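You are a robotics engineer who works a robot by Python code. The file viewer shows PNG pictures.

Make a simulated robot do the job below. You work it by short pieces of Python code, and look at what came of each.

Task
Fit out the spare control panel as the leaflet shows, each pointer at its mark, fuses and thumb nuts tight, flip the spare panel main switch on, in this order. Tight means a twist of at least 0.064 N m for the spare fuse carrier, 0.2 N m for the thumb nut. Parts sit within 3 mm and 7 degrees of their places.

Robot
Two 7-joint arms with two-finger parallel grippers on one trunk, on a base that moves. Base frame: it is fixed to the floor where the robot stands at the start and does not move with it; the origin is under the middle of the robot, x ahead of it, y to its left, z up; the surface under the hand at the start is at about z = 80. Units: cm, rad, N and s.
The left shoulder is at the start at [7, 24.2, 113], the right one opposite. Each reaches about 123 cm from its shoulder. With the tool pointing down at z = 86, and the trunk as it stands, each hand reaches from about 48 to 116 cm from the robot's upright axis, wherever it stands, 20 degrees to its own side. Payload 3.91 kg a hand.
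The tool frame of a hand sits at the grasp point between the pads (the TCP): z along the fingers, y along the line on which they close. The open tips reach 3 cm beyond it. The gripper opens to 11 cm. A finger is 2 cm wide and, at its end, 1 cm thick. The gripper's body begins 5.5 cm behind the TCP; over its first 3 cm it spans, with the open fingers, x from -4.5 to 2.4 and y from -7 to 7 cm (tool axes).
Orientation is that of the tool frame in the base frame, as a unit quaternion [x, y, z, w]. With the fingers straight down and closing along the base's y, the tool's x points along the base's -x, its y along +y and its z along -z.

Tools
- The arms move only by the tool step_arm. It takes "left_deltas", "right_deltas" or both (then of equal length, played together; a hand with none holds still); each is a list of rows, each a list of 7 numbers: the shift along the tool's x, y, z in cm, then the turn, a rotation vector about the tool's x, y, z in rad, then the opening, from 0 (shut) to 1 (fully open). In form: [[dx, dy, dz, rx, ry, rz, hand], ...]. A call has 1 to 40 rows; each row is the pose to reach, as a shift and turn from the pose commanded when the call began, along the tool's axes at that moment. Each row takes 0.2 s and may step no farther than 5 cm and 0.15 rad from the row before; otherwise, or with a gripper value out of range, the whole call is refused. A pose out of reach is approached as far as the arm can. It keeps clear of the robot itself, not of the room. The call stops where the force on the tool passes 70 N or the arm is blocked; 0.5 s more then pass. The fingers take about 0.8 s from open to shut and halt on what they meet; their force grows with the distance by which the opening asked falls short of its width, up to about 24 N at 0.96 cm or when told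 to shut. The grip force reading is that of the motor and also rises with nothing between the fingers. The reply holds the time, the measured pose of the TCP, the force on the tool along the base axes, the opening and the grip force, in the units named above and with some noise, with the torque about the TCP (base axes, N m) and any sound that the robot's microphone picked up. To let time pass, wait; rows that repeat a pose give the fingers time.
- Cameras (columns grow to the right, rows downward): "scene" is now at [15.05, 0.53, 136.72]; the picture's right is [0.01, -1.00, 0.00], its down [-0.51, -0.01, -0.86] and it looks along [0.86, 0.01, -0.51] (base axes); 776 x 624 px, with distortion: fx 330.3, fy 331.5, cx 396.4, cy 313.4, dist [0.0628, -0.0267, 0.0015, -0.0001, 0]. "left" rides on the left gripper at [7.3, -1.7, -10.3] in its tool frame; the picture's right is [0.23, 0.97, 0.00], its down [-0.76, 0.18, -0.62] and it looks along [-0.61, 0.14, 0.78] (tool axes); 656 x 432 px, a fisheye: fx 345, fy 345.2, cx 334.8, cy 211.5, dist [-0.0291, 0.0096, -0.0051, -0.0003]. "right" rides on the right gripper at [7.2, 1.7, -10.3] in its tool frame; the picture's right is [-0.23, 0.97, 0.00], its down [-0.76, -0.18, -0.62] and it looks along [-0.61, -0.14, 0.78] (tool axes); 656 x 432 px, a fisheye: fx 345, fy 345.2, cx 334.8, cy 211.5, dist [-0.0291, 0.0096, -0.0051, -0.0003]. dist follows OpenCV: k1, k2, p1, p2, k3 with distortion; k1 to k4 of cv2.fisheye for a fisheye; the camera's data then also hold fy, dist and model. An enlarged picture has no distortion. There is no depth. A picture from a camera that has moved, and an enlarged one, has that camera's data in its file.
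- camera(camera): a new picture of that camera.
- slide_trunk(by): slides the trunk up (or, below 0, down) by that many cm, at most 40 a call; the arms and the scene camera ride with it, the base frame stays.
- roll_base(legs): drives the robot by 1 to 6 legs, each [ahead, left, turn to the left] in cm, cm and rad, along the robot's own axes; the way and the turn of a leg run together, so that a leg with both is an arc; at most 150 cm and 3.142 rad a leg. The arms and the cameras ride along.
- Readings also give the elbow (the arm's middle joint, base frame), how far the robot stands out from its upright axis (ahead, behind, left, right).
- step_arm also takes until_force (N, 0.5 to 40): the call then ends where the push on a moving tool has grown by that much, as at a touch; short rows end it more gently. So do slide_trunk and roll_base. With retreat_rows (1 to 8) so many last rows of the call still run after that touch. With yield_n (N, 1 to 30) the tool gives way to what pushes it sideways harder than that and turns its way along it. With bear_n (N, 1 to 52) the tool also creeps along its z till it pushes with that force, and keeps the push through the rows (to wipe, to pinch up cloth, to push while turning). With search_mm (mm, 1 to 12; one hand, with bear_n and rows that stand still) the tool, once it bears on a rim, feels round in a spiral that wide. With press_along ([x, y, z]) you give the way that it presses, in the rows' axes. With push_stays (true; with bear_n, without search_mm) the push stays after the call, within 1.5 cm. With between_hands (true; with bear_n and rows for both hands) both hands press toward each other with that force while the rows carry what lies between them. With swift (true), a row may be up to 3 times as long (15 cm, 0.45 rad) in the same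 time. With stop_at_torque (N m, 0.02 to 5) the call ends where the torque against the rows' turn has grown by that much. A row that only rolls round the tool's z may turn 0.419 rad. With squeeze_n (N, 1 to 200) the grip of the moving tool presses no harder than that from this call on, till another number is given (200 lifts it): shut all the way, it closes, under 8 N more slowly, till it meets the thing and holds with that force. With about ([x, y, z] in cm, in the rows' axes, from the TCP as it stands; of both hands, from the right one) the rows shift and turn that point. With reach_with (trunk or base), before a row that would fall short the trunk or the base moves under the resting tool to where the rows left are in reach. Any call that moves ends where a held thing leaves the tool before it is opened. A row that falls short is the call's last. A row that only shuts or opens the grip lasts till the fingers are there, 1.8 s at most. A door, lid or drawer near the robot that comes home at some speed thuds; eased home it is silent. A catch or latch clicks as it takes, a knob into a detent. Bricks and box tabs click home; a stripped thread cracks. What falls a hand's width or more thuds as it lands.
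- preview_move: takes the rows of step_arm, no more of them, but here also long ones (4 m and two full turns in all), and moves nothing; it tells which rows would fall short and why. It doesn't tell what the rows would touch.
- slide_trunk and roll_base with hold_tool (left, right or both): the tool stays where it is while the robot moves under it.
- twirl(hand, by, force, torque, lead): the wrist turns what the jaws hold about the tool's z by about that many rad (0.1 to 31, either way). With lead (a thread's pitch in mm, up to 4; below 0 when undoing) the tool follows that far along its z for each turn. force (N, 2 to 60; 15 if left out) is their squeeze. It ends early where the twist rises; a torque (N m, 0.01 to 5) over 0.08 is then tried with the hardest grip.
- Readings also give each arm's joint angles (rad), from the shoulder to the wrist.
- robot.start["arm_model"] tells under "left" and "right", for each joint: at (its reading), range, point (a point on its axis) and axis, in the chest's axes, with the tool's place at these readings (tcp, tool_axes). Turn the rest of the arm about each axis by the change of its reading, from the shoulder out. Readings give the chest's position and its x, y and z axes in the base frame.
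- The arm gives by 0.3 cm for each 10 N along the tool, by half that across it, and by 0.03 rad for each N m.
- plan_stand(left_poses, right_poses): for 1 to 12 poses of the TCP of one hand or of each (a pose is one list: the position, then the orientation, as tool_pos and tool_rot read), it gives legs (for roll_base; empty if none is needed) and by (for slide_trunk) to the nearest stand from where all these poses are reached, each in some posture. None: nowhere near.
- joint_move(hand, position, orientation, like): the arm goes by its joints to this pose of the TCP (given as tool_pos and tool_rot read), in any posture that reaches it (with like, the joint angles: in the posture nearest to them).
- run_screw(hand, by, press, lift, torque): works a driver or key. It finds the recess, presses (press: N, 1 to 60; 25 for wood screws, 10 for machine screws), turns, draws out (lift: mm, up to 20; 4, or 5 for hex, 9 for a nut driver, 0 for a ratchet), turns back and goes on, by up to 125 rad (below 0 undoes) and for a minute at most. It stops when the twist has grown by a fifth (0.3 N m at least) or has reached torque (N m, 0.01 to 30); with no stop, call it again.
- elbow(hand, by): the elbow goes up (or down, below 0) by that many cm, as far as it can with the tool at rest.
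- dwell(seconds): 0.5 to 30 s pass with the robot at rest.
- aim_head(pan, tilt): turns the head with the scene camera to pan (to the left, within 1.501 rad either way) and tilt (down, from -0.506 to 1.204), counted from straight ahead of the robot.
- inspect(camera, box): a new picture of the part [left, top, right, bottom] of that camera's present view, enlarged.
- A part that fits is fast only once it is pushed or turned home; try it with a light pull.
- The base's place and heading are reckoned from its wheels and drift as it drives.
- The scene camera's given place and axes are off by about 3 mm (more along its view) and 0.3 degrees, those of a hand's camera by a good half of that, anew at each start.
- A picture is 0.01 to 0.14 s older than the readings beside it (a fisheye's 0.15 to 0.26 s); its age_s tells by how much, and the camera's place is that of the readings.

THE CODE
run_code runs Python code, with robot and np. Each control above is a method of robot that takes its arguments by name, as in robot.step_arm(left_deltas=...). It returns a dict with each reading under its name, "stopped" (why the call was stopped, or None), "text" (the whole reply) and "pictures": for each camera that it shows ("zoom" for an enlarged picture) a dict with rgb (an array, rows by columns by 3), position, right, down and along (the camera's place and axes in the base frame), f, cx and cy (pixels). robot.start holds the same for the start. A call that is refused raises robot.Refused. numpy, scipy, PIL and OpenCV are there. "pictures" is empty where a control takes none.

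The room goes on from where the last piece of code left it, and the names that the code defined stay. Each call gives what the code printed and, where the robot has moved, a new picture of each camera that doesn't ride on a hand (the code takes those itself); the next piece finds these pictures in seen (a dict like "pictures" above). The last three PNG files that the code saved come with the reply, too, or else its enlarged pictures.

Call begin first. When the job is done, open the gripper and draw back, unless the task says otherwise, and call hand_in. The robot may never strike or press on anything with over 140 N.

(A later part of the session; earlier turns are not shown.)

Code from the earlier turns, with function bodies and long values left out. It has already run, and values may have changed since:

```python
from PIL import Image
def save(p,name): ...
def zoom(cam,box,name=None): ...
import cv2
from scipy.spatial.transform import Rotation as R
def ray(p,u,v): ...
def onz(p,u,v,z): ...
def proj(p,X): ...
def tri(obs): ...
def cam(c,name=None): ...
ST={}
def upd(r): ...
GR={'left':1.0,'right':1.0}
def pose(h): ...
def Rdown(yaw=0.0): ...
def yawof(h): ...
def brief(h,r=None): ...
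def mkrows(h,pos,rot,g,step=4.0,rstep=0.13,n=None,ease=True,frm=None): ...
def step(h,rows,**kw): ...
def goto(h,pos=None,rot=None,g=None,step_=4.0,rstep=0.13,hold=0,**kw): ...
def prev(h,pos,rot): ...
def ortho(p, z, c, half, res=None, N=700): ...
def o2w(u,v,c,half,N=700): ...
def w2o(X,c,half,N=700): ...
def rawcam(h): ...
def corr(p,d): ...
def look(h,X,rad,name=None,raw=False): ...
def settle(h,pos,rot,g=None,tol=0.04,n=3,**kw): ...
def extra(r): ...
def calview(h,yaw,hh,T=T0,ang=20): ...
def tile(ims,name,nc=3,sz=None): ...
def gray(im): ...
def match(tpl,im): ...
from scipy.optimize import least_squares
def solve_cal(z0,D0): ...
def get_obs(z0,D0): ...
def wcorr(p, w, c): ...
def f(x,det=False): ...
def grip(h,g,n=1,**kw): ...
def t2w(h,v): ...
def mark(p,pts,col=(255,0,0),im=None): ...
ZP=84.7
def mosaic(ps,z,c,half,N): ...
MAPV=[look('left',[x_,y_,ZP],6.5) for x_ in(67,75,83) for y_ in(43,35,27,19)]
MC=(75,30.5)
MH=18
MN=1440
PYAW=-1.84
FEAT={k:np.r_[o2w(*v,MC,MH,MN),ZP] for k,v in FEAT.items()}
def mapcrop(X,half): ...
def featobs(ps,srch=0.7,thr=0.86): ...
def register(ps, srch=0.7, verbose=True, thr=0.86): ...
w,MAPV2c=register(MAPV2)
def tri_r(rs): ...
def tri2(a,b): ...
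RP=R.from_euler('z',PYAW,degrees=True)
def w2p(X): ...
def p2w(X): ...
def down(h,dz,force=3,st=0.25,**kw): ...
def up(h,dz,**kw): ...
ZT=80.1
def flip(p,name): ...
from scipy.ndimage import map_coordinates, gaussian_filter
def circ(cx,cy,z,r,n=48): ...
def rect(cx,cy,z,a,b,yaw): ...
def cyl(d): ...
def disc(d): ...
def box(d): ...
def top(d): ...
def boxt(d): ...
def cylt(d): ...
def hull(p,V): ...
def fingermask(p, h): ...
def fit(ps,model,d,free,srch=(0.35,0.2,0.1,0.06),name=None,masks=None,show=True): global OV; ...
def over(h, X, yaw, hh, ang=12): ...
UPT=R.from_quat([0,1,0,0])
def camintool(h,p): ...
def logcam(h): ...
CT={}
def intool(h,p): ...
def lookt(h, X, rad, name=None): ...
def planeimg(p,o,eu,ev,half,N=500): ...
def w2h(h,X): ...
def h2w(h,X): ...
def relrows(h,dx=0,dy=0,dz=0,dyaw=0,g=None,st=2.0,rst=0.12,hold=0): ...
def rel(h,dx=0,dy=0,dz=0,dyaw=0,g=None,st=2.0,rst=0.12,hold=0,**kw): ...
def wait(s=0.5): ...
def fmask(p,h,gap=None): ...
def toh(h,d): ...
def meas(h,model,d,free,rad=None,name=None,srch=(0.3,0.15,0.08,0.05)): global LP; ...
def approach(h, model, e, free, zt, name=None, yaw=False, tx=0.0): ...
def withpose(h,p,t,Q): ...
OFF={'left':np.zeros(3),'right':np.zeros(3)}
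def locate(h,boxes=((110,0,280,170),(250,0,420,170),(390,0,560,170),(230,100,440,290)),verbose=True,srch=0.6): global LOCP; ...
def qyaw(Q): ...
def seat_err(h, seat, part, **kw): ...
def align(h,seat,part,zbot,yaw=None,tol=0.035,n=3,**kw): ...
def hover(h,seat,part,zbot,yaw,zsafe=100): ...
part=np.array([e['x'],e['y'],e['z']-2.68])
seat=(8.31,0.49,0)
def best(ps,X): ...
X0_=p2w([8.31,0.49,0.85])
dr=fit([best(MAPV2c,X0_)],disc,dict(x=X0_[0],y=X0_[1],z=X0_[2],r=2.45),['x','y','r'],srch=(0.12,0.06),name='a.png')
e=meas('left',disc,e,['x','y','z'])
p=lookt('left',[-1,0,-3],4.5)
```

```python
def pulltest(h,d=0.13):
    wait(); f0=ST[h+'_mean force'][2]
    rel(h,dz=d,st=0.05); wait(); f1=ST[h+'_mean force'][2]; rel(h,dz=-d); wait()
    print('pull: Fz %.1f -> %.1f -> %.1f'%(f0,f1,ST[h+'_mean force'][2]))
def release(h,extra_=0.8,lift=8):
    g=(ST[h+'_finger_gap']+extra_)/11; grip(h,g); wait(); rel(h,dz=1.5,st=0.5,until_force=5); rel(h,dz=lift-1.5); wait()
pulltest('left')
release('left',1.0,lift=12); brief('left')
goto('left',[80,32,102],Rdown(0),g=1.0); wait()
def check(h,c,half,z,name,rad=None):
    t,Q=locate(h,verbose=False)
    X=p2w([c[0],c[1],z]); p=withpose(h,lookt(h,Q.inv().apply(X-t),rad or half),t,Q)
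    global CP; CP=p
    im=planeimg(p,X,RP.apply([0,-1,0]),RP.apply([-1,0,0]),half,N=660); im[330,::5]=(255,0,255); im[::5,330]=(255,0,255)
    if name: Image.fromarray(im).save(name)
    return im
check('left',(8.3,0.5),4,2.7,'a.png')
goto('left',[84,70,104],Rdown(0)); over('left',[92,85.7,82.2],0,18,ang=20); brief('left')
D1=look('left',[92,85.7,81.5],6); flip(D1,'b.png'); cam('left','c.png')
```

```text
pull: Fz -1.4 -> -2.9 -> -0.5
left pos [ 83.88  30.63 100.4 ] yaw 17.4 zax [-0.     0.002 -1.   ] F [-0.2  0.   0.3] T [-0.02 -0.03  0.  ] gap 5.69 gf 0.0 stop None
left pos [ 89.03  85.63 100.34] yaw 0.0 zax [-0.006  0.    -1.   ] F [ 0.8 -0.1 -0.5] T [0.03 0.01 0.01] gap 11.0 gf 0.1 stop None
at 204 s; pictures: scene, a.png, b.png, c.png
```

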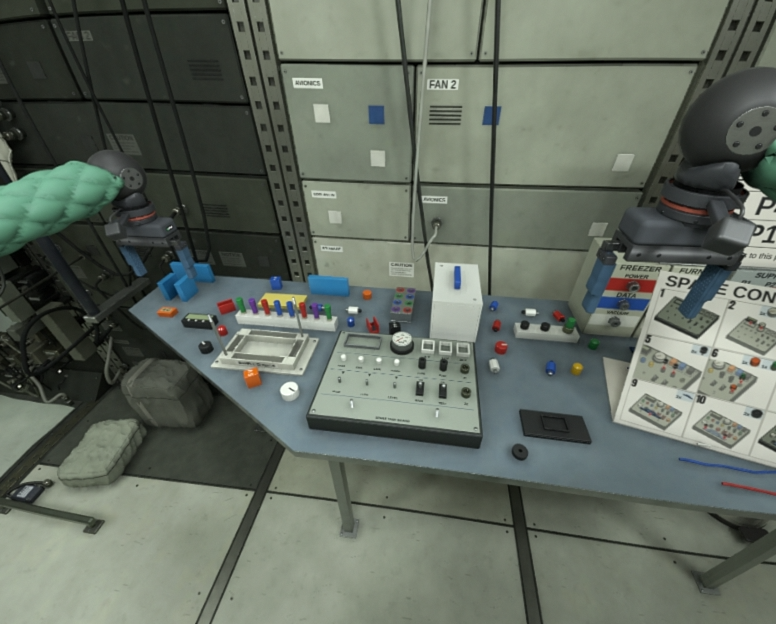

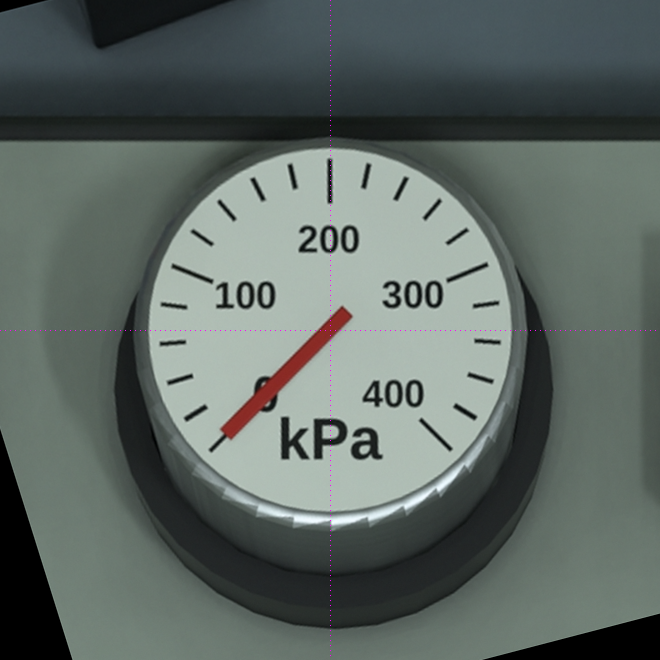

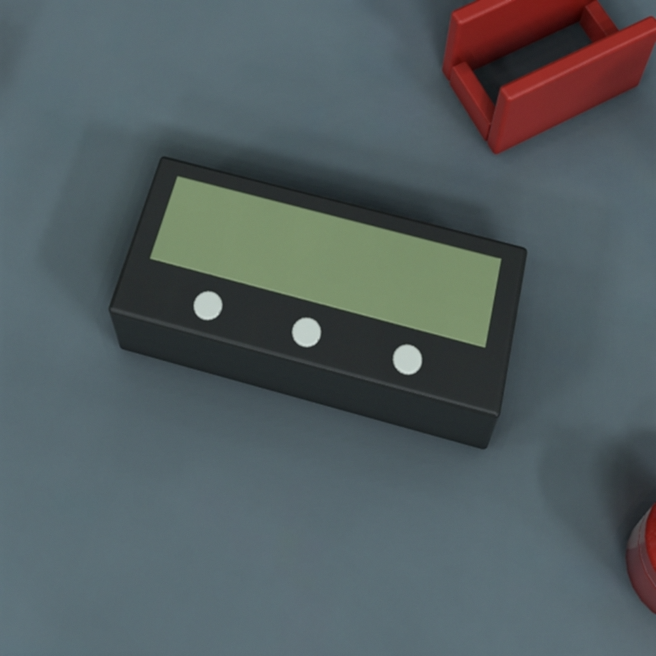

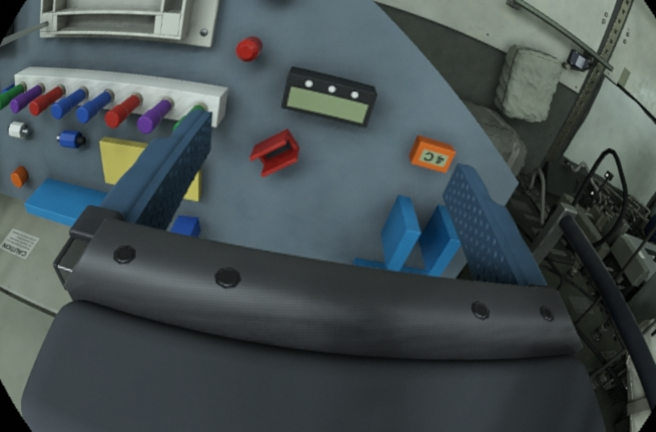

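```python
def fz(p,u,v,z): return onz(p,p['rgb'].shape[1]-1-u,p['rgb'].shape[0]-1-v,z)
def rectfrom(p,pts,z):
    # flipped-picture corners: back-left, back-right, front-right, front-left
    A=np.array([fz(p,*q,z) for q in pts]); c=A.mean(0); ex=(A[0]+A[1]-A[2]-A[3])/2; ey=(A[0]+A[3]-A[1]-A[2])/2
    return dict(x=c[0],y=c[1],z=z,a=np.linalg.norm(ex),b=np.linalg.norm(ey),yaw=np.degrees(np.arctan2(ex[1]-ey[0],ex[0]+ey[1])))
d=rectfrom(D1,[(161,156),(527,248),(499,414),(109,310)],82.4); d.update(z=ZT,h=2.3); print(d)
dd=fit(D1,box,d,['x','y','a','b','yaw','h'],name='a.png')
zt=ZT+dd['h']; dl=fit(D1,top,rectfrom(D1,[(177,176),(502,259),(486,347),(150,258)],zt),['x','y','a','b','yaw'],srch=(0.1,0.05))
print(R.from_euler('z',-dd['yaw'],degrees=True).apply([dl['x']-dd['x'],dl['y']-dd['y'],0]))
X0_=p2w([8.52,9.77,0.8])
dr=fit([best(MAPV2c,X0_),best(MAPV,X0_)],top,dict(x=X0_[0],y=X0_[1],z=X0_[2],a=3.4,b=7.9,yaw=PYAW),['x','y','a','b'],srch=(0.1,0.05),name='b.png'); print(w2p([dr['x'],dr['y'],dr['z']]))
```

```text
{'x': np.float64(92.0376043119718), 'y': np.float64(85.81012463936194), 'z': 80.1, 'a': np.float64(3.316579868655656), 'b': np.float64(7.7536187083722625), 'yaw': np.float64(-1.4887036953764117), 'h': 2.3}
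fit {'x': 91.811, 'y': 85.811, 'z': 80.1, 'a': 2.949, 'b': 7.739, 'yaw': -1.707, 'h': 2.488} n 117 med 0.000 inl 0.99
fit {'x': 92.382, 'y': 85.798, 'z': 82.588, 'a': 1.803, 'b': 6.791, 'yaw': -1.707} n 120 med 0.000 inl 1.00
[0.572 0.005 0.   ]
fit {'x': 84.266, 'y': 39.881, 'z': np.float64(85.5), 'a': 3.494, 'b': 7.899, 'yaw': -1.84} n 198 med 0.013 inl 0.89
[8.505 9.822 0.8  ]
at 204 s; pictures: a.png, b.png
```

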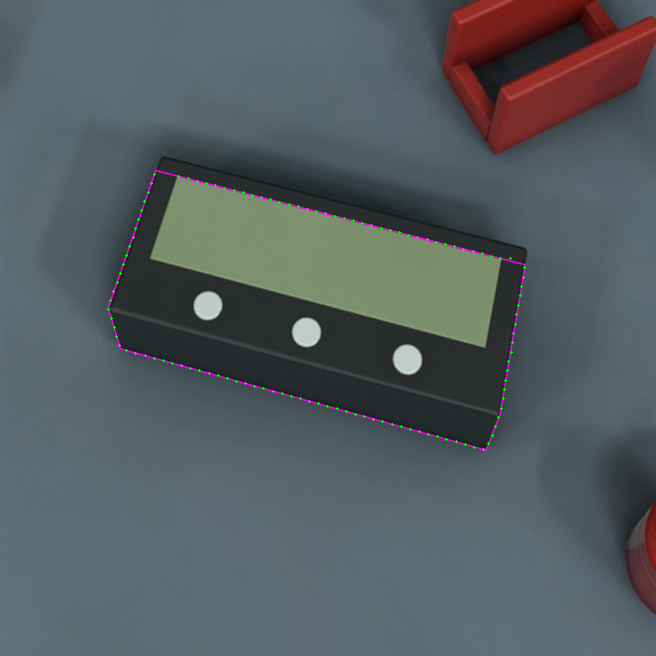

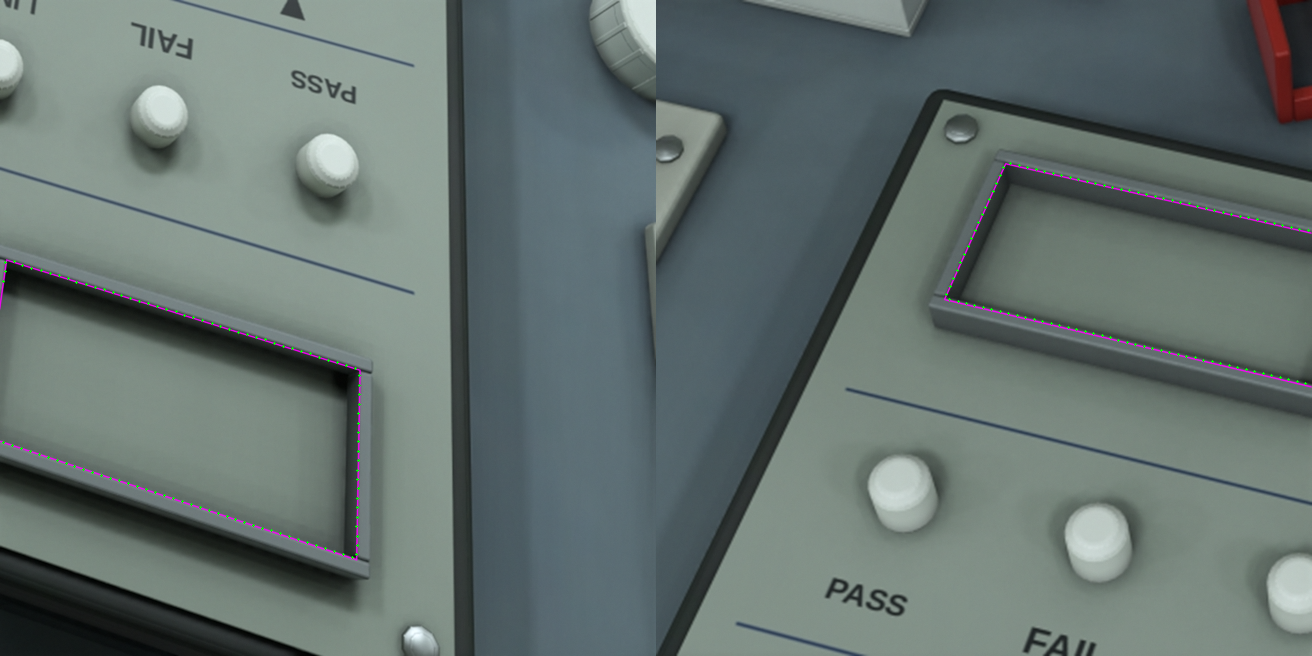

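```python
dl.update(a=1.8,b=6.8)
goto('left',[dl['x']-0.4,dl['y'],95],Rdown(dl['yaw']),g=9.0/11); goto('left',[dl['x']-0.4,dl['y'],88.3],Rdown(dl['yaw'])); wait(); brief('left')
F4=['x','y','z','yaw']
e=meas('left',top,toh('left',dl),F4,name='a.png',srch=(0.22,0.1,0.05)); print(toh('left',dl))
```

```text
left pos [91.93 85.85 88.26] yaw -1.6 zax [-0.004  0.006 -1.   ] F [0.2 0.5 0.1] T [-0.01 -0.03  0.02] gap 9.02 gf 0.0 stop None
fit {'x': 0.534, 'y': -0.017, 'z': -5.646, 'a': 1.8, 'b': 6.8, 'yaw': 0.141} n 120 med 0.006 inl 1.00
{'x': np.float64(0.476727242753658), 'y': np.float64(-0.07269042761634566), 'z': np.float64(-5.6699138976584145), 'a': 1.8, 'b': 6.8, 'yaw': np.float64(-0.1038071875007347)}
at 206 s; pictures: scene, a.png
```

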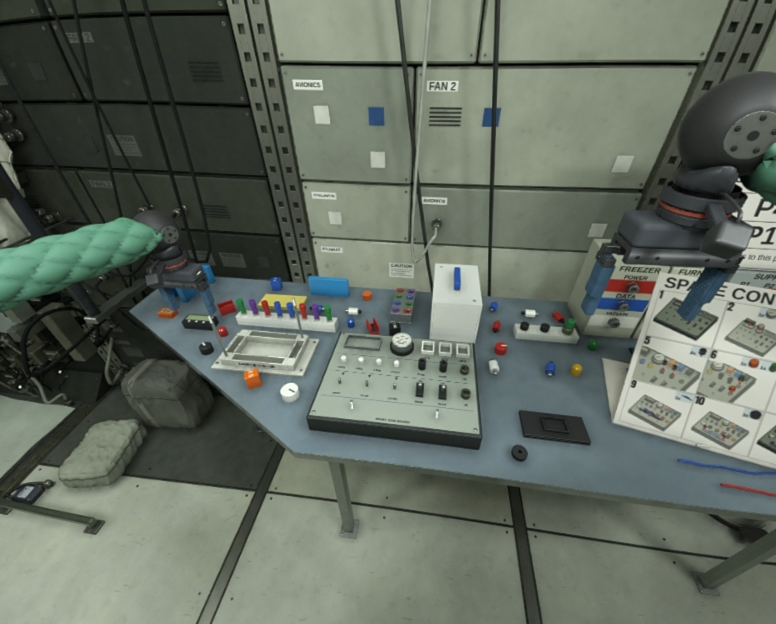

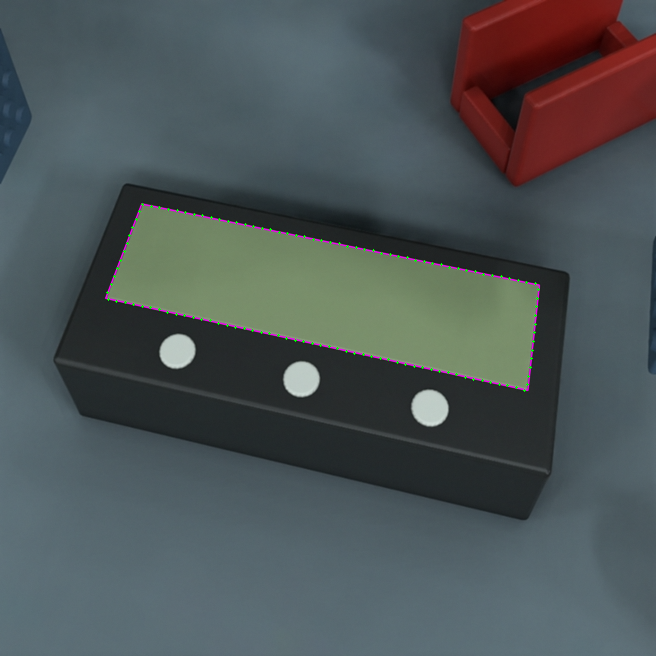

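```python
def take(h,model,e,free,zt,yaw=False,tx=0,lift=6,name='a.png',**kw):
    e=approach(h,model,e,free,zt,yaw=yaw,tx=tx); brief(h)
    if not e: return None
    grip(h,0.0,**kw); wait(); brief(h)
    e=meas(h,model,dict(e,y=0),free,srch=(0.15,0.08,0.05))
    rel(h,dz=1.0,st=0.5); rel(h,dz=lift-1); wait(); brief(h)
    return meas(h,model,e,free,name=name,srch=(0.15,0.08,0.05))
e=take('left',top,e,F4,-1.58,yaw=True,tx=0.4)
def lcdbox(d):
    o=R.from_euler('z',d['yaw'],degrees=True).apply([-d['o'],0,0])
    return box(dict(x=d['x']+o[0],y=d['y']+o[1],z=d['z']-d['H'],h=d['H'],a=d['A'],b=d['B'],yaw=d['yaw']))+top(dict(x=d['x']+o[0],y=d['y']+o[1],z=d['z'],a=d['A'],b=d['B'],yaw=d['yaw']))
eb=fit(LP,lcdbox,dict(e,o=0.4,H=2.45,A=3.35,B=7.75),['o','H','A'],srch=(0.12,0.06),name='b.png',masks=[fmask(LP,'left')])
```

```text
fit {'x': 0.411, 'y': -0.097, 'z': -1.722, 'a': 1.8, 'b': 6.8, 'yaw': 0.167} n 120 med 0.007 inl 1.00
fit {'x': 0.399, 'y': 0.029, 'z': -1.681, 'a': 1.8, 'b': 6.8, 'yaw': 0.193} n 120 med 0.007 inl 1.00
left pos [91.94 85.88 84.26] yaw -1.6 zax [-0.004  0.006 -1.   ] F [ 0.6 -1.4  0. ] T [ 0.03 -0.03 -0.01] gap 9.02 gf 0.0 stop None
left pos [92.   85.75 84.4 ] yaw -1.6 zax [-0.004  0.004 -1.   ] F [-0.2  0.1  0.8] T [ 0.07 -0.03 -0.01] gap 7.72 gf 24.0 stop None
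fit {'x': 0.383, 'y': -0.001, 'z': -1.725, 'a': 1.8, 'b': 6.8, 'yaw': 0.091} n 113 med 0.007 inl 1.00
left pos [92.03 85.79 90.3 ] yaw -1.7 zax [-0.006  0.    -1.   ] F [ 0.2  1.1 -0.4] T [-0.02  0.01  0.02] gap 7.72 gf 24.4 stop None
fit {'x': 0.386, 'y': -0.002, 'z': -1.729, 'a': 1.8, 'b': 6.8, 'yaw': 0.095} n 114 med 0.007 inl 1.00
fit {'x': 0.386, 'y': -0.002, 'z': -1.729, 'a': 1.8, 'b': 6.8, 'yaw': 0.095, 'o': 0.432, 'H': 2.3, 'A': 3.313, 'B': 7.75} n 184 med 0.003 inl 0.92
at 214 s; pictures: scene, a.png, b.png
```

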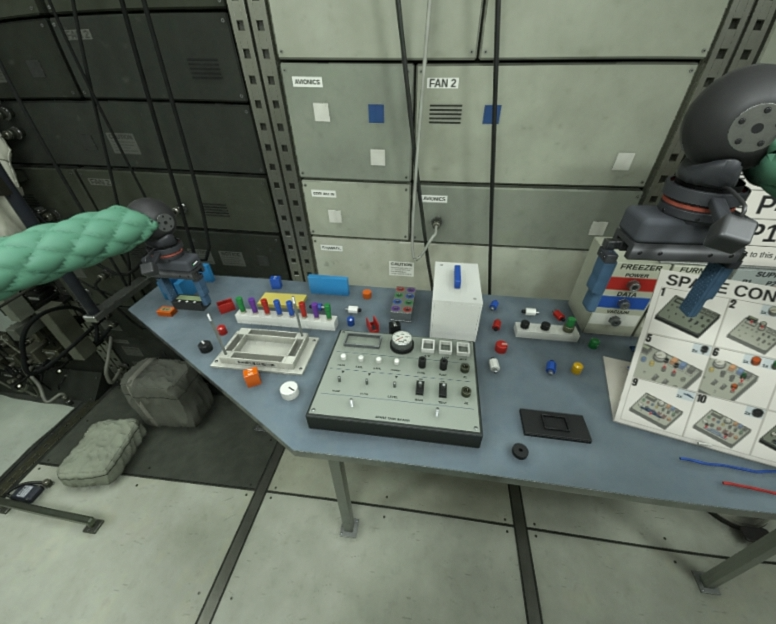

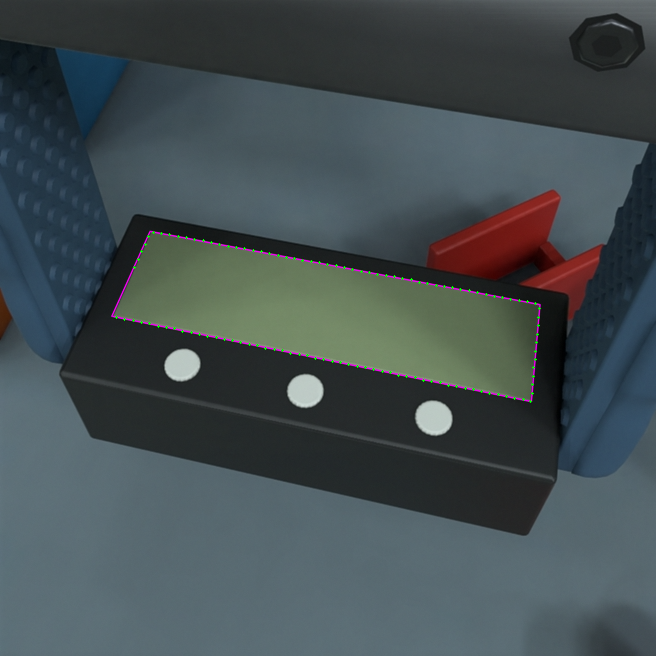

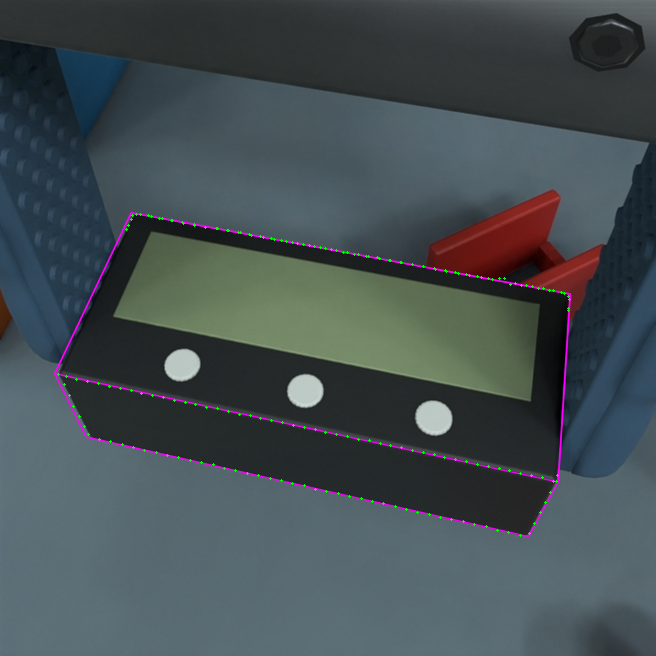

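```python
OFF['left']=np.array([0.12,-0.05,0.15])
def insert(h,seat,part,X,force=5,extra_=0.35,st=0.1):
    r=rel(h,dz=-(X[2]-seat[2]+extra_),st=st,until_force=force); brief(h)
    X,Q,t=seat_err(h,seat,part,verbose=False); return X,r
part=np.array([-0.03,0,-4.18]); seat=(8.5,9.8,0)
hover('left',seat,part,2.2,-0.1)
X=align('left',seat,part,1.5,-0.1)
p=lookt('left',[-1,0,-4],5.5); flip(p,'a.png')
X,r=insert('left',seat,part,X)
e2=meas('left',top,e,F4,srch=(0.15,0.08,0.05))
p=lookt('left',[-1,0,-3],5.5); flip(p,'b.png')
```

```text
left pos [84.16 39.94 90.78] yaw -2.2 zax [ 0.002 -0.004 -1.   ] F [ 0.4  0.1 -0.5] T [-0.01 -0.01  0.02] gap 7.72 gf 24.4 stop None
reg ['PASS'] w [-0.041  0.     0.001] [0.0, 0.0001, 0.0001] rms 0.000
part at [8.455 9.814 2.051] hand yaw on panel -0.33 tilt [-0.002  0.004] map-reading [ 0.078 -0.049  0.151]
part at [8.532 9.809 1.434] hand yaw on panel 0.12 tilt [-0.    -0.004] map-reading [ 0.162 -0.001  0.164]
  >> ["stopped in row 7 (left hand): the force on the tool changed by as much as was asked; the commanded pose now lies on the row's line, as far along as the tool got"]
left pos [84.32 39.77 89.72] yaw -1.6 zax [-0.002  0.006 -1.   ] F [-3.1 -0.7  0.9] T [-0.02  0.09 -0.02] gap 7.72 gf 24.3 stop stopped in row 7 (left hand): the force on the tool changed by as much as was asked; the commanded pose now lies on the row's line, as far along as the tool got
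part at [8.443 9.793 1.027] hand yaw on panel 0.25 tilt [ 0.002 -0.006] map-reading [-0.077  0.057  0.187]
fit {'x': 0.381, 'y': 0.001, 'z': -1.714, 'a': 1.8, 'b': 6.8, 'yaw': 0.098} n 113 med 0.007 inl 1.00
at 225 s; pictures: scene, a.png, b.png
```

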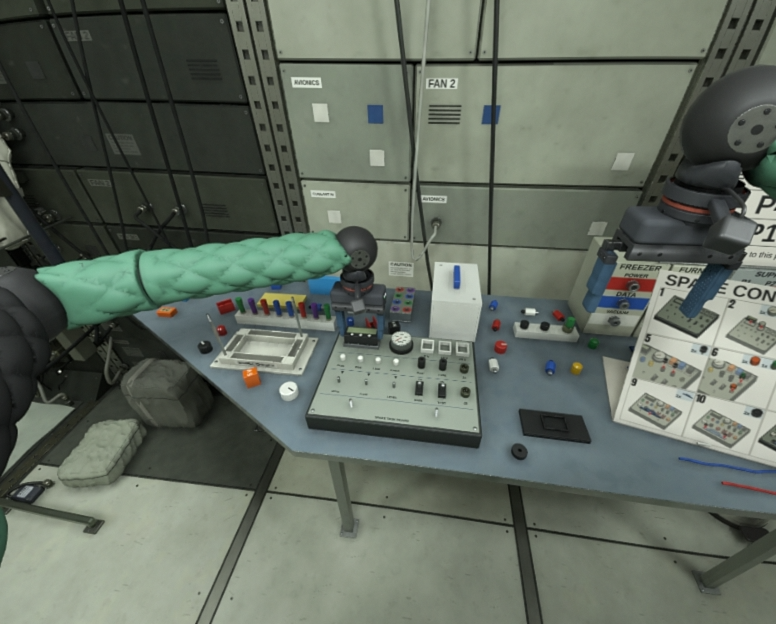

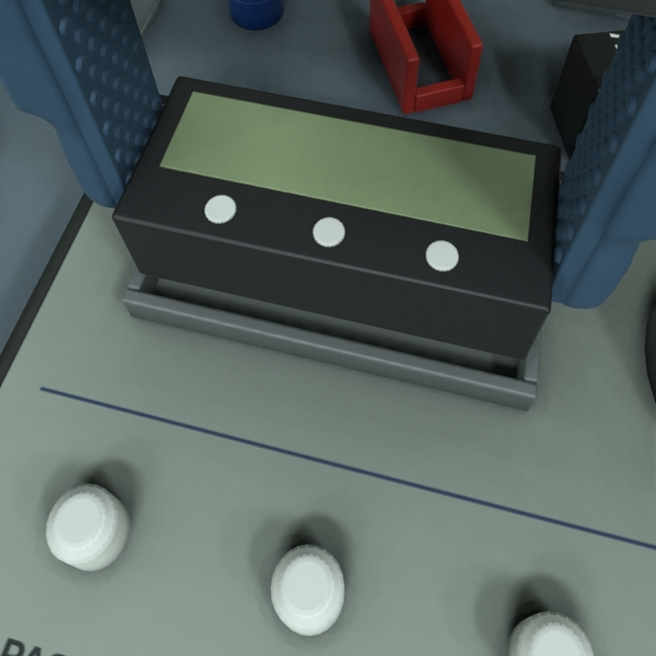

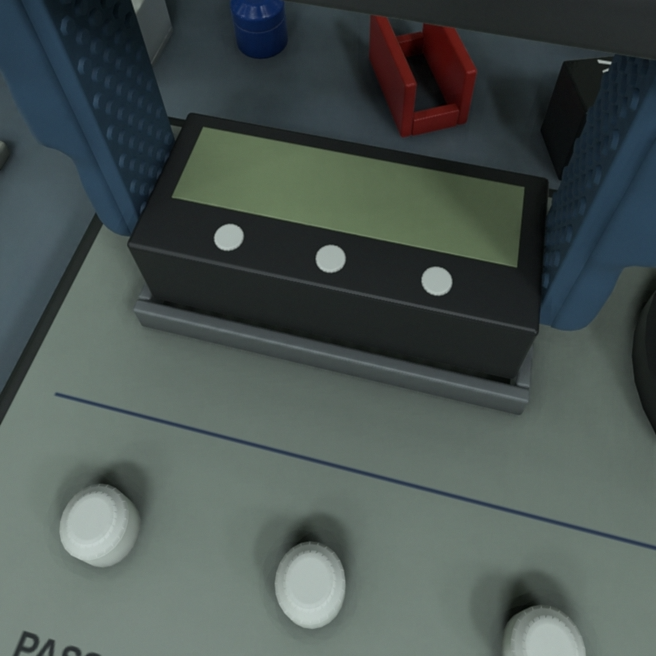

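```python
rel('left',dz=0.4,st=0.2); wait()
def lineprof(p,xl,y,srch=0.45):
    tx=np.arange(-srch-0.15,srch+0.1501,0.01); ty=np.arange(-0.3,0.301,0.03)
    G=np.stack(np.meshgrid(xl+tx,y+ty,[0.],indexing='ij'),-1).reshape(-1,3); uv=proj(p,p2w(G)); H,W=p['rgb'].shape[:2]
    if uv.min()<1 or uv[:,0].max()>W-2 or uv[:,1].max()>H-2: return None
    v=map_coordinates(p['rgb'][...,1].astype(float),[uv[:,1],uv[:,0]],order=1).reshape(len(tx),len(ty))
    pr=v.mean(1); sm=gaussian_filter(pr,2); rs=(sm[:-24]+sm[24:])/2-sm[12:-12]-np.abs(sm[:-24]-sm[24:]); k=int(np.argmax(rs)); bg=(sm[k]+sm[k+24])/2
    if rs[k]<0.2*bg or bg<45 or v[k+12].std()>0.1*bg or k in(0,len(rs)-1): return None
    w=np.maximum(bg*0.92-pr[k:k+25],0); return xl+(w*tx[k:k+25]).sum()/w.sum()
LINES=[]
for v_ in (513.5,722.5,990.5):
    xl=w2p(np.r_[o2w(730,v_,MC,MH,MN),ZP])[0]; vals=[lineprof(best(MAPV,p2w([xl,y_,0])),xl,y_) for y_ in np.arange(-12,14.1,2)]
    vals=[v for v in vals if v is not None]; print(xl,np.round(vals,3)); LINES.append(np.median(vals))
LAMPS={}
for k,y_ in (('PASS',13.02),('FAIL',9.0),('LINK',5.0),('POWER',1.0)):
    X0_=p2w([2.6,y_,1.0]); d=fit([best(MAPV2c,X0_),best(MAPV,X0_)],cyl,dict(x=X0_[0],y=X0_[1],z=ZP,h=0.9,r=0.6),['x','y','r','h'],srch=(0.12,0.06),name='a.png'); print(w2p([d['x'],d['y'],ZP])); LAMPS[k]=d
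USELAMP=True
def register(ps,srch=0.7,verbose=True,thr=0.86):
    ob=featobs(ps,srch,thr); c=np.array(ps[0]['position']); lo=[]; pts=[]
    for p in ps:
        for xl in LINES:
            for y_ in np.arange(-14.5,14.6,1.45):
                X=p2w([xl,y_,0])
                if (X-p['position'])@p['along']<1: continue
                uv=proj(p,X)
                if uv.min()<0 or uv.max()>655: continue
                xm=lineprof(p,xl,y_)
                if xm is not None: lo.append((xl,p,proj(p,p2w([xm,y_,0]))))
        if USELAMP:
            for k,d in LAMPS.items():
                uv=proj(p,cyl(d)[0])
                if uv.min()<10 or uv.max()>645: continue
                d2=fit(p,cyl,d,['x','y'],srch=(0.25,0.1,0.05),show=False); pts.append((np.array([d['x'],d['y'],ZP+0.5]),p,proj(p,[d2['x'],d2['y'],ZP+0.5])))
    if not ob and not pts: print('no features'); return None,None
    pts=[(FEAT[k],p,uv,0.006) for k,p,uv,_ in ob]+[(*q,0.02) for q in pts]
    def f(w):
        a=[(onz(wcorr(p,w,c),*uv,X[2])-X)[:2]/sg for X,p,uv,sg in pts]
        b=[(w2p(onz(wcorr(p,w,c),*uv,ZP))[0]-xl)/0.01 for xl,p,uv in lo]
        return np.r_[np.ravel(a),b,w[:3]/0.2,w[3:]/np.array([0.002,0.002,0.004])]
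    s=least_squares(f,np.zeros(6),x_scale=np.r_[[.1]*3,[.003]*3],loss='soft_l1'); w=s.x
    if verbose: print('reg',sorted({o[0] for o in ob}),len(pts)-len(ob),'lamps',len(lo),'line pts; w',np.round(w[:3],3),np.round(w[3:],4).tolist(),'med res %.2f'%np.median(np.abs(f(w)[:-6])))
    return w,[wcorr(p,w,c) for p in ps]
X,Q,t=seat_err('left',seat,part)
p=withpose('left',lookt('left',[-1,0,-4],5.5),t,Q); im=p['rgb'].copy()
X0_=p2w([8.5,9.8,0.8])
for V in (rect(X0_[0],X0_[1],X0_[2],3.45,7.9,PYAW),rect(X0_[0],X0_[1],X0_[2],4.02,8.5,PYAW),rect(X0_[0],X0_[1],ZP,4.02,8.5,PYAW)): cv2.polylines(im,[np.round(proj(p,V)*16).astype(np.int32)],True,(255,0,255),1,cv2.LINE_AA,4)
Image.fromarray(im[::-1,::-1]).save('b.png')
```

```text
4.700787477209911 [4.696 4.691 4.694 4.695 4.694 4.695 4.695 4.696 4.695 4.695 4.695 4.695 4.695 4.695]
-0.5215184498140953 [-0.511 -0.511 -0.511 -0.511 -0.512 -0.511 -0.511 -0.513 -0.513 -0.514 -0.514 -0.518 -0.519 -0.519]
-7.218063849060182 [-7.221 -7.221 -7.221 -7.22  -7.22  -7.22  -7.22  -7.218 -7.218 -7.218 -7.218 -7.217 -7.217 -7.217]
fit {'x': 78.464, 'y': 43.267, 'z': 84.7, 'h': 1.01, 'r': 0.579} n 240 med 0.010 inl 0.97
[ 2.597 13.019  0.   ]
fit {'x': 78.338, 'y': 39.259, 'z': 84.7, 'h': 1.013, 'r': 0.582} n 240 med 0.009 inl 0.98
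[2.6  9.01 0.  ]
fit {'x': 78.212, 'y': 35.257, 'z': 84.7, 'h': 1.027, 'r': 0.582} n 240 med 0.009 inl 0.99
[2.602 5.006 0.   ]
fit {'x': 78.084, 'y': 31.249, 'z': 84.7, 'h': 1.024, 'r': 0.582} n 240 med 0.008 inl 1.00
[2.604 0.995 0.   ]
reg ['PASS'] 3 lamps 15 line pts; w [0.058 0.035 0.051] [0.0003, -0.0003, 0.001] med res 0.08
part at [8.56  9.824 1.424] hand yaw on panel 0.29 tilt [-0.    -0.006] map-reading [ 0.179 -0.005  0.204]
at 226 s; pictures: scene, a.png, b.png
```

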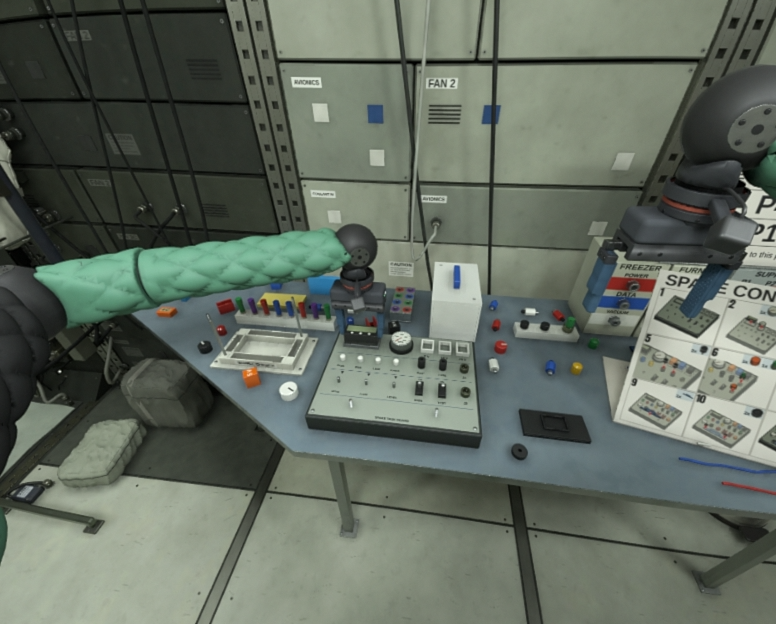

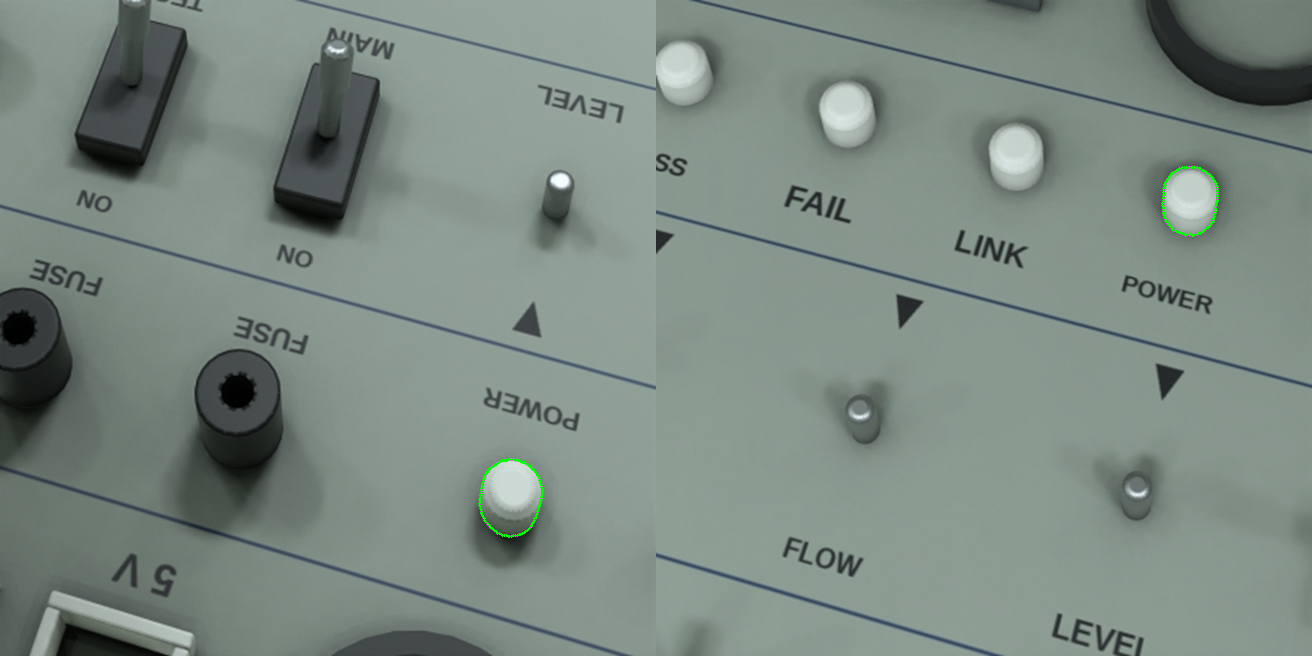

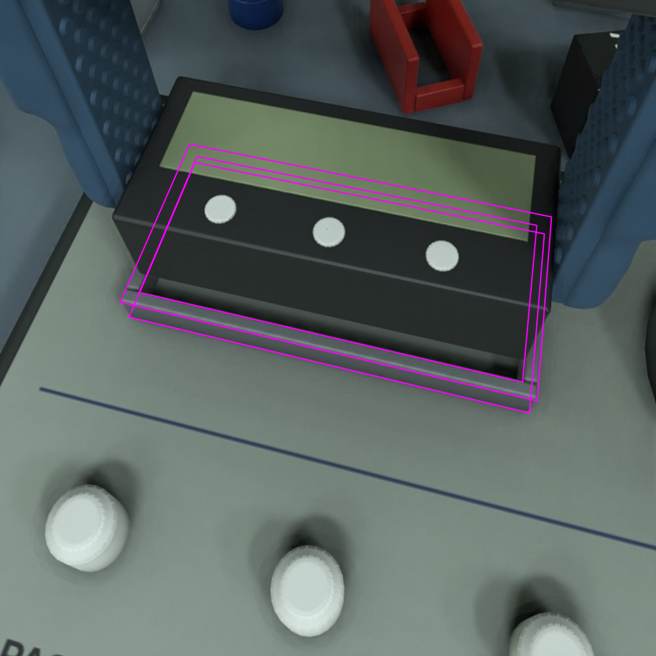

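```python
def align(h,seat,part,zbot,yaw=None,tol=0.025,n=4,ytol=0.6,**kw):
    for i in range(n+1):
        X,Q,t=seat_err(h,seat,part,verbose=(i==0),**kw)
        d=RP.apply([seat[0]-X[0],seat[1]-X[1],zbot-X[2]]); dyaw=0 if yaw is None else (yaw+PYAW-qyaw(Q)+180)%360-180
        if i==n or (np.hypot(d[0],d[1])<tol and abs(d[2])<0.25 and abs(dyaw)<ytol): break
        if np.hypot(d[0],d[1])>0.8: print('too far'); return None
        if abs(d[2])<0.15: d[2]=0
        d=Q.inv().apply(d); r=rel(h,*d,dyaw,st=1.0,hold=1); wait()
    return X
seat=(8.48,9.8,0)
X=align('left',seat,part,1.4,-0.1,ytol=0.2)
X,r=insert('left',seat,part,X)
e2=meas('left',top,e,F4,srch=(0.15,0.08,0.05))
p=lookt('left',[-1,0,-3],5.5); flip(p,'b.png')
```

```text
reg ['PASS'] 3 lamps 15 line pts; w [0.058 0.035 0.052] [0.0003, -0.0003, 0.001] med res 0.08
part at [8.56  9.824 1.424] hand yaw on panel 0.29 tilt [-0.    -0.006] map-reading [ 0.179 -0.005  0.204]
part at [8.455 9.837 1.436] hand yaw on panel -0.22 tilt [0.002 0.002] map-reading [ 0.114 -0.116  0.096]
part at [8.452 9.745 1.437] hand yaw on panel -0.20 tilt [0.002 0.002] map-reading [0.138 0.032 0.147]
part at [8.49  9.806 1.429] hand yaw on panel -0.20 tilt [0.002 0.002] map-reading [ 0.148 -0.088  0.089]
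  >> ["stopped in row 6 (left hand): the force on the tool changed by as much as was asked; the commanded pose now lies on the row's line, as far along as the tool got"]
left pos [84.1  39.86 89.76] yaw -1.9 zax [ 0.  0. -1.] F [-0.4 -0.1 -1.2] T [-0.02  0.    0.03] gap 7.72 gf 24.3 stop stopped in row 6 (left hand): the force on the tool changed by as much as was asked; the commanded pose now lies on the row's line, as far along as the tool got
part at [8.436 9.8   1.007] hand yaw on panel -0.19 tilt [-0. -0.] map-reading [ 0.126 -0.002  0.127]
fit {'x': 0.384, 'y': -0.0, 'z': -1.72, 'a': 1.8, 'b': 6.8, 'yaw': 0.094} n 113 med 0.007 inl 1.00
at 231 s; pictures: scene, b.png
```

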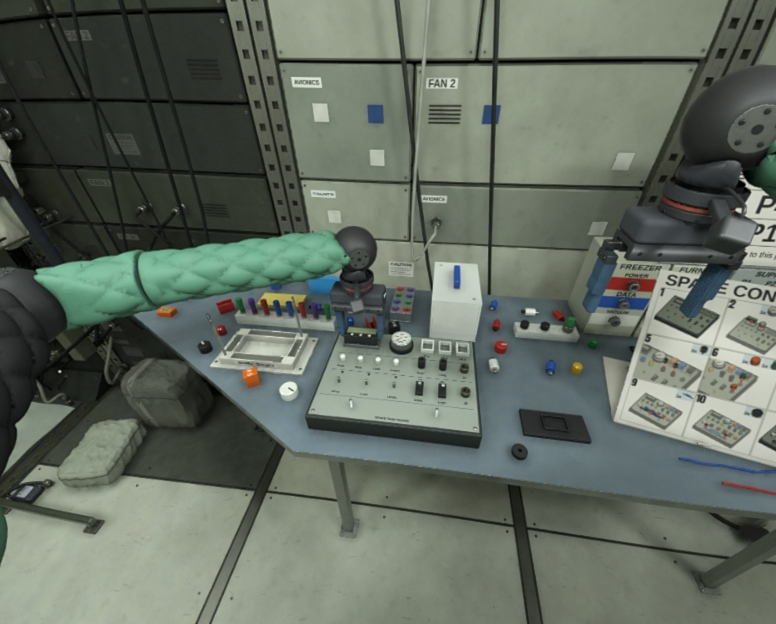

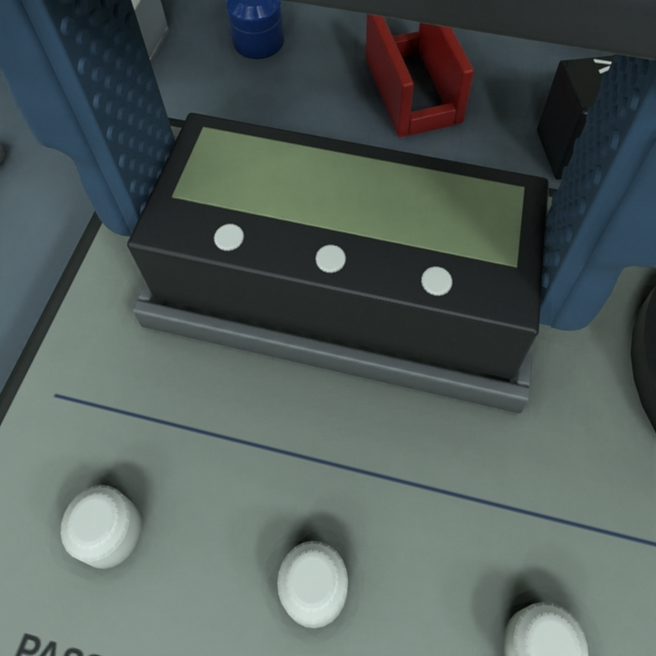

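```python
p1=lookt('left',[-1.7,3.7,-4.2],1.0); p2=lookt('left',[-1.7,-3.7,-4.2],1.0)
tile([np.clip(p['rgb'][::-1,::-1]*1.8,0,255).astype(np.uint8) for p in(p1,p2)],'a.png',nc=2)
s=robot.camera(camera='scene')['pictures']['scene']; uv=proj(s,p2w([8.5,9.8,1.5])); zoom('scene',[uv[0]-35,uv[1]-28,uv[0]+35,uv[1]+28],'b.png')
p=lookt('left',[0,0,-2],5.0)
print(fit(p,top,e2,['x','y','a','b','yaw'],srch=(0.1,0.05),masks=[fmask(p,'left')]))
wait(); print(ST['left_mean force'])
```

```text
fit {'x': 0.385, 'y': -0.01, 'z': -1.72, 'a': 1.811, 'b': 6.775, 'yaw': 0.098} n 114 med 0.000 inl 1.00
{'x': 0.38528563234496827, 'y': -0.009823692763165253, 'z': -1.7201216868053937, 'a': 1.8107175603276737, 'b': 6.774516527146052, 'yaw': 0.09750671763599635}
[0.09, -0.4, -0.65]
at 232 s; pictures: scene, a.png, b.png
```

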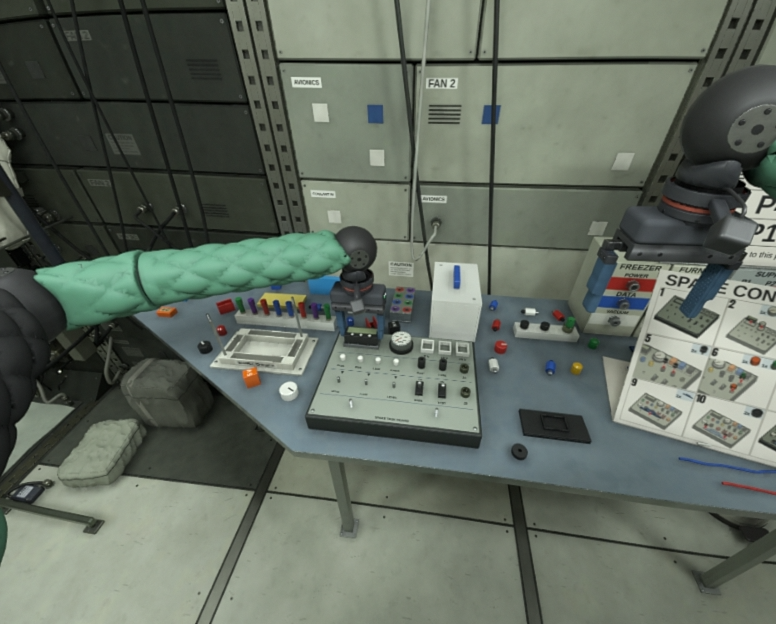

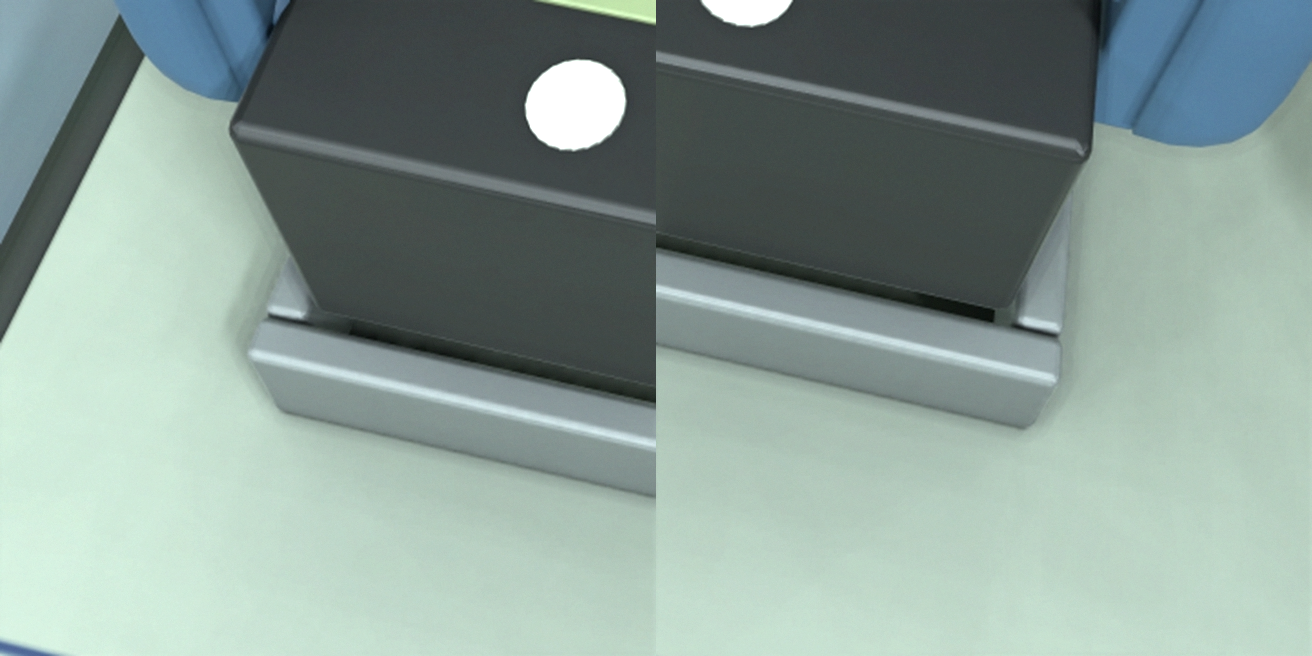

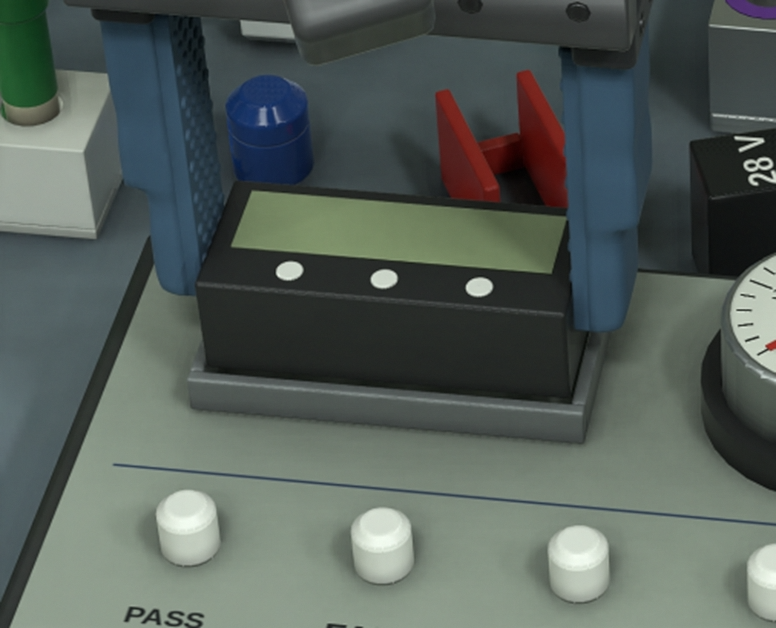

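```python
def search(h,bear=10,mm=2,n=3):
    r=step(h,[[0,0,0,0,0,0,GR[h]]]*n,bear_n=bear,search_mm=mm); brief(h); return r
search('left',10,2)
X,Q,t=seat_err('left',seat,part)
e2=meas('left',top,e,F4,srch=(0.25,0.1,0.05))
p=lookt('left',[-1,0,-3],5.5); flip(p,'b.png')
```

```text
>> ['the left tool went since the first touch: [-0.05, 0.01, -0.25]', 'stopped in row 3 (left hand): it sank and bears again, or is held from two sides; the commanded pose is now the measured one']
left pos [83.96 39.93 89.28] yaw -1.6 zax [ 0.012 -0.004 -1.   ] F [ 1.3 -2.2 -1.1] T [-0.07  0.   -0.09] gap 7.72 gf 24.3 stop stopped in row 3 (left hand): it sank and bears again, or is held from two sides; the commanded pose is now the measured one
reg ['PASS'] 3 lamps 13 line pts; w [ 0.087 -0.005 -0.041] [0.0003, -0.0002, 0.0009] med res 0.10
part at [8.429 9.807 0.511] hand yaw on panel 0.29 tilt [-0.012  0.004] map-reading [ 0.208 -0.046  0.111]
fit {'x': 0.386, 'y': -0.002, 'z': -1.721, 'a': 1.8, 'b': 6.8, 'yaw': 0.09} n 113 med 0.007 inl 1.00
at 237 s; pictures: scene, b.png
```

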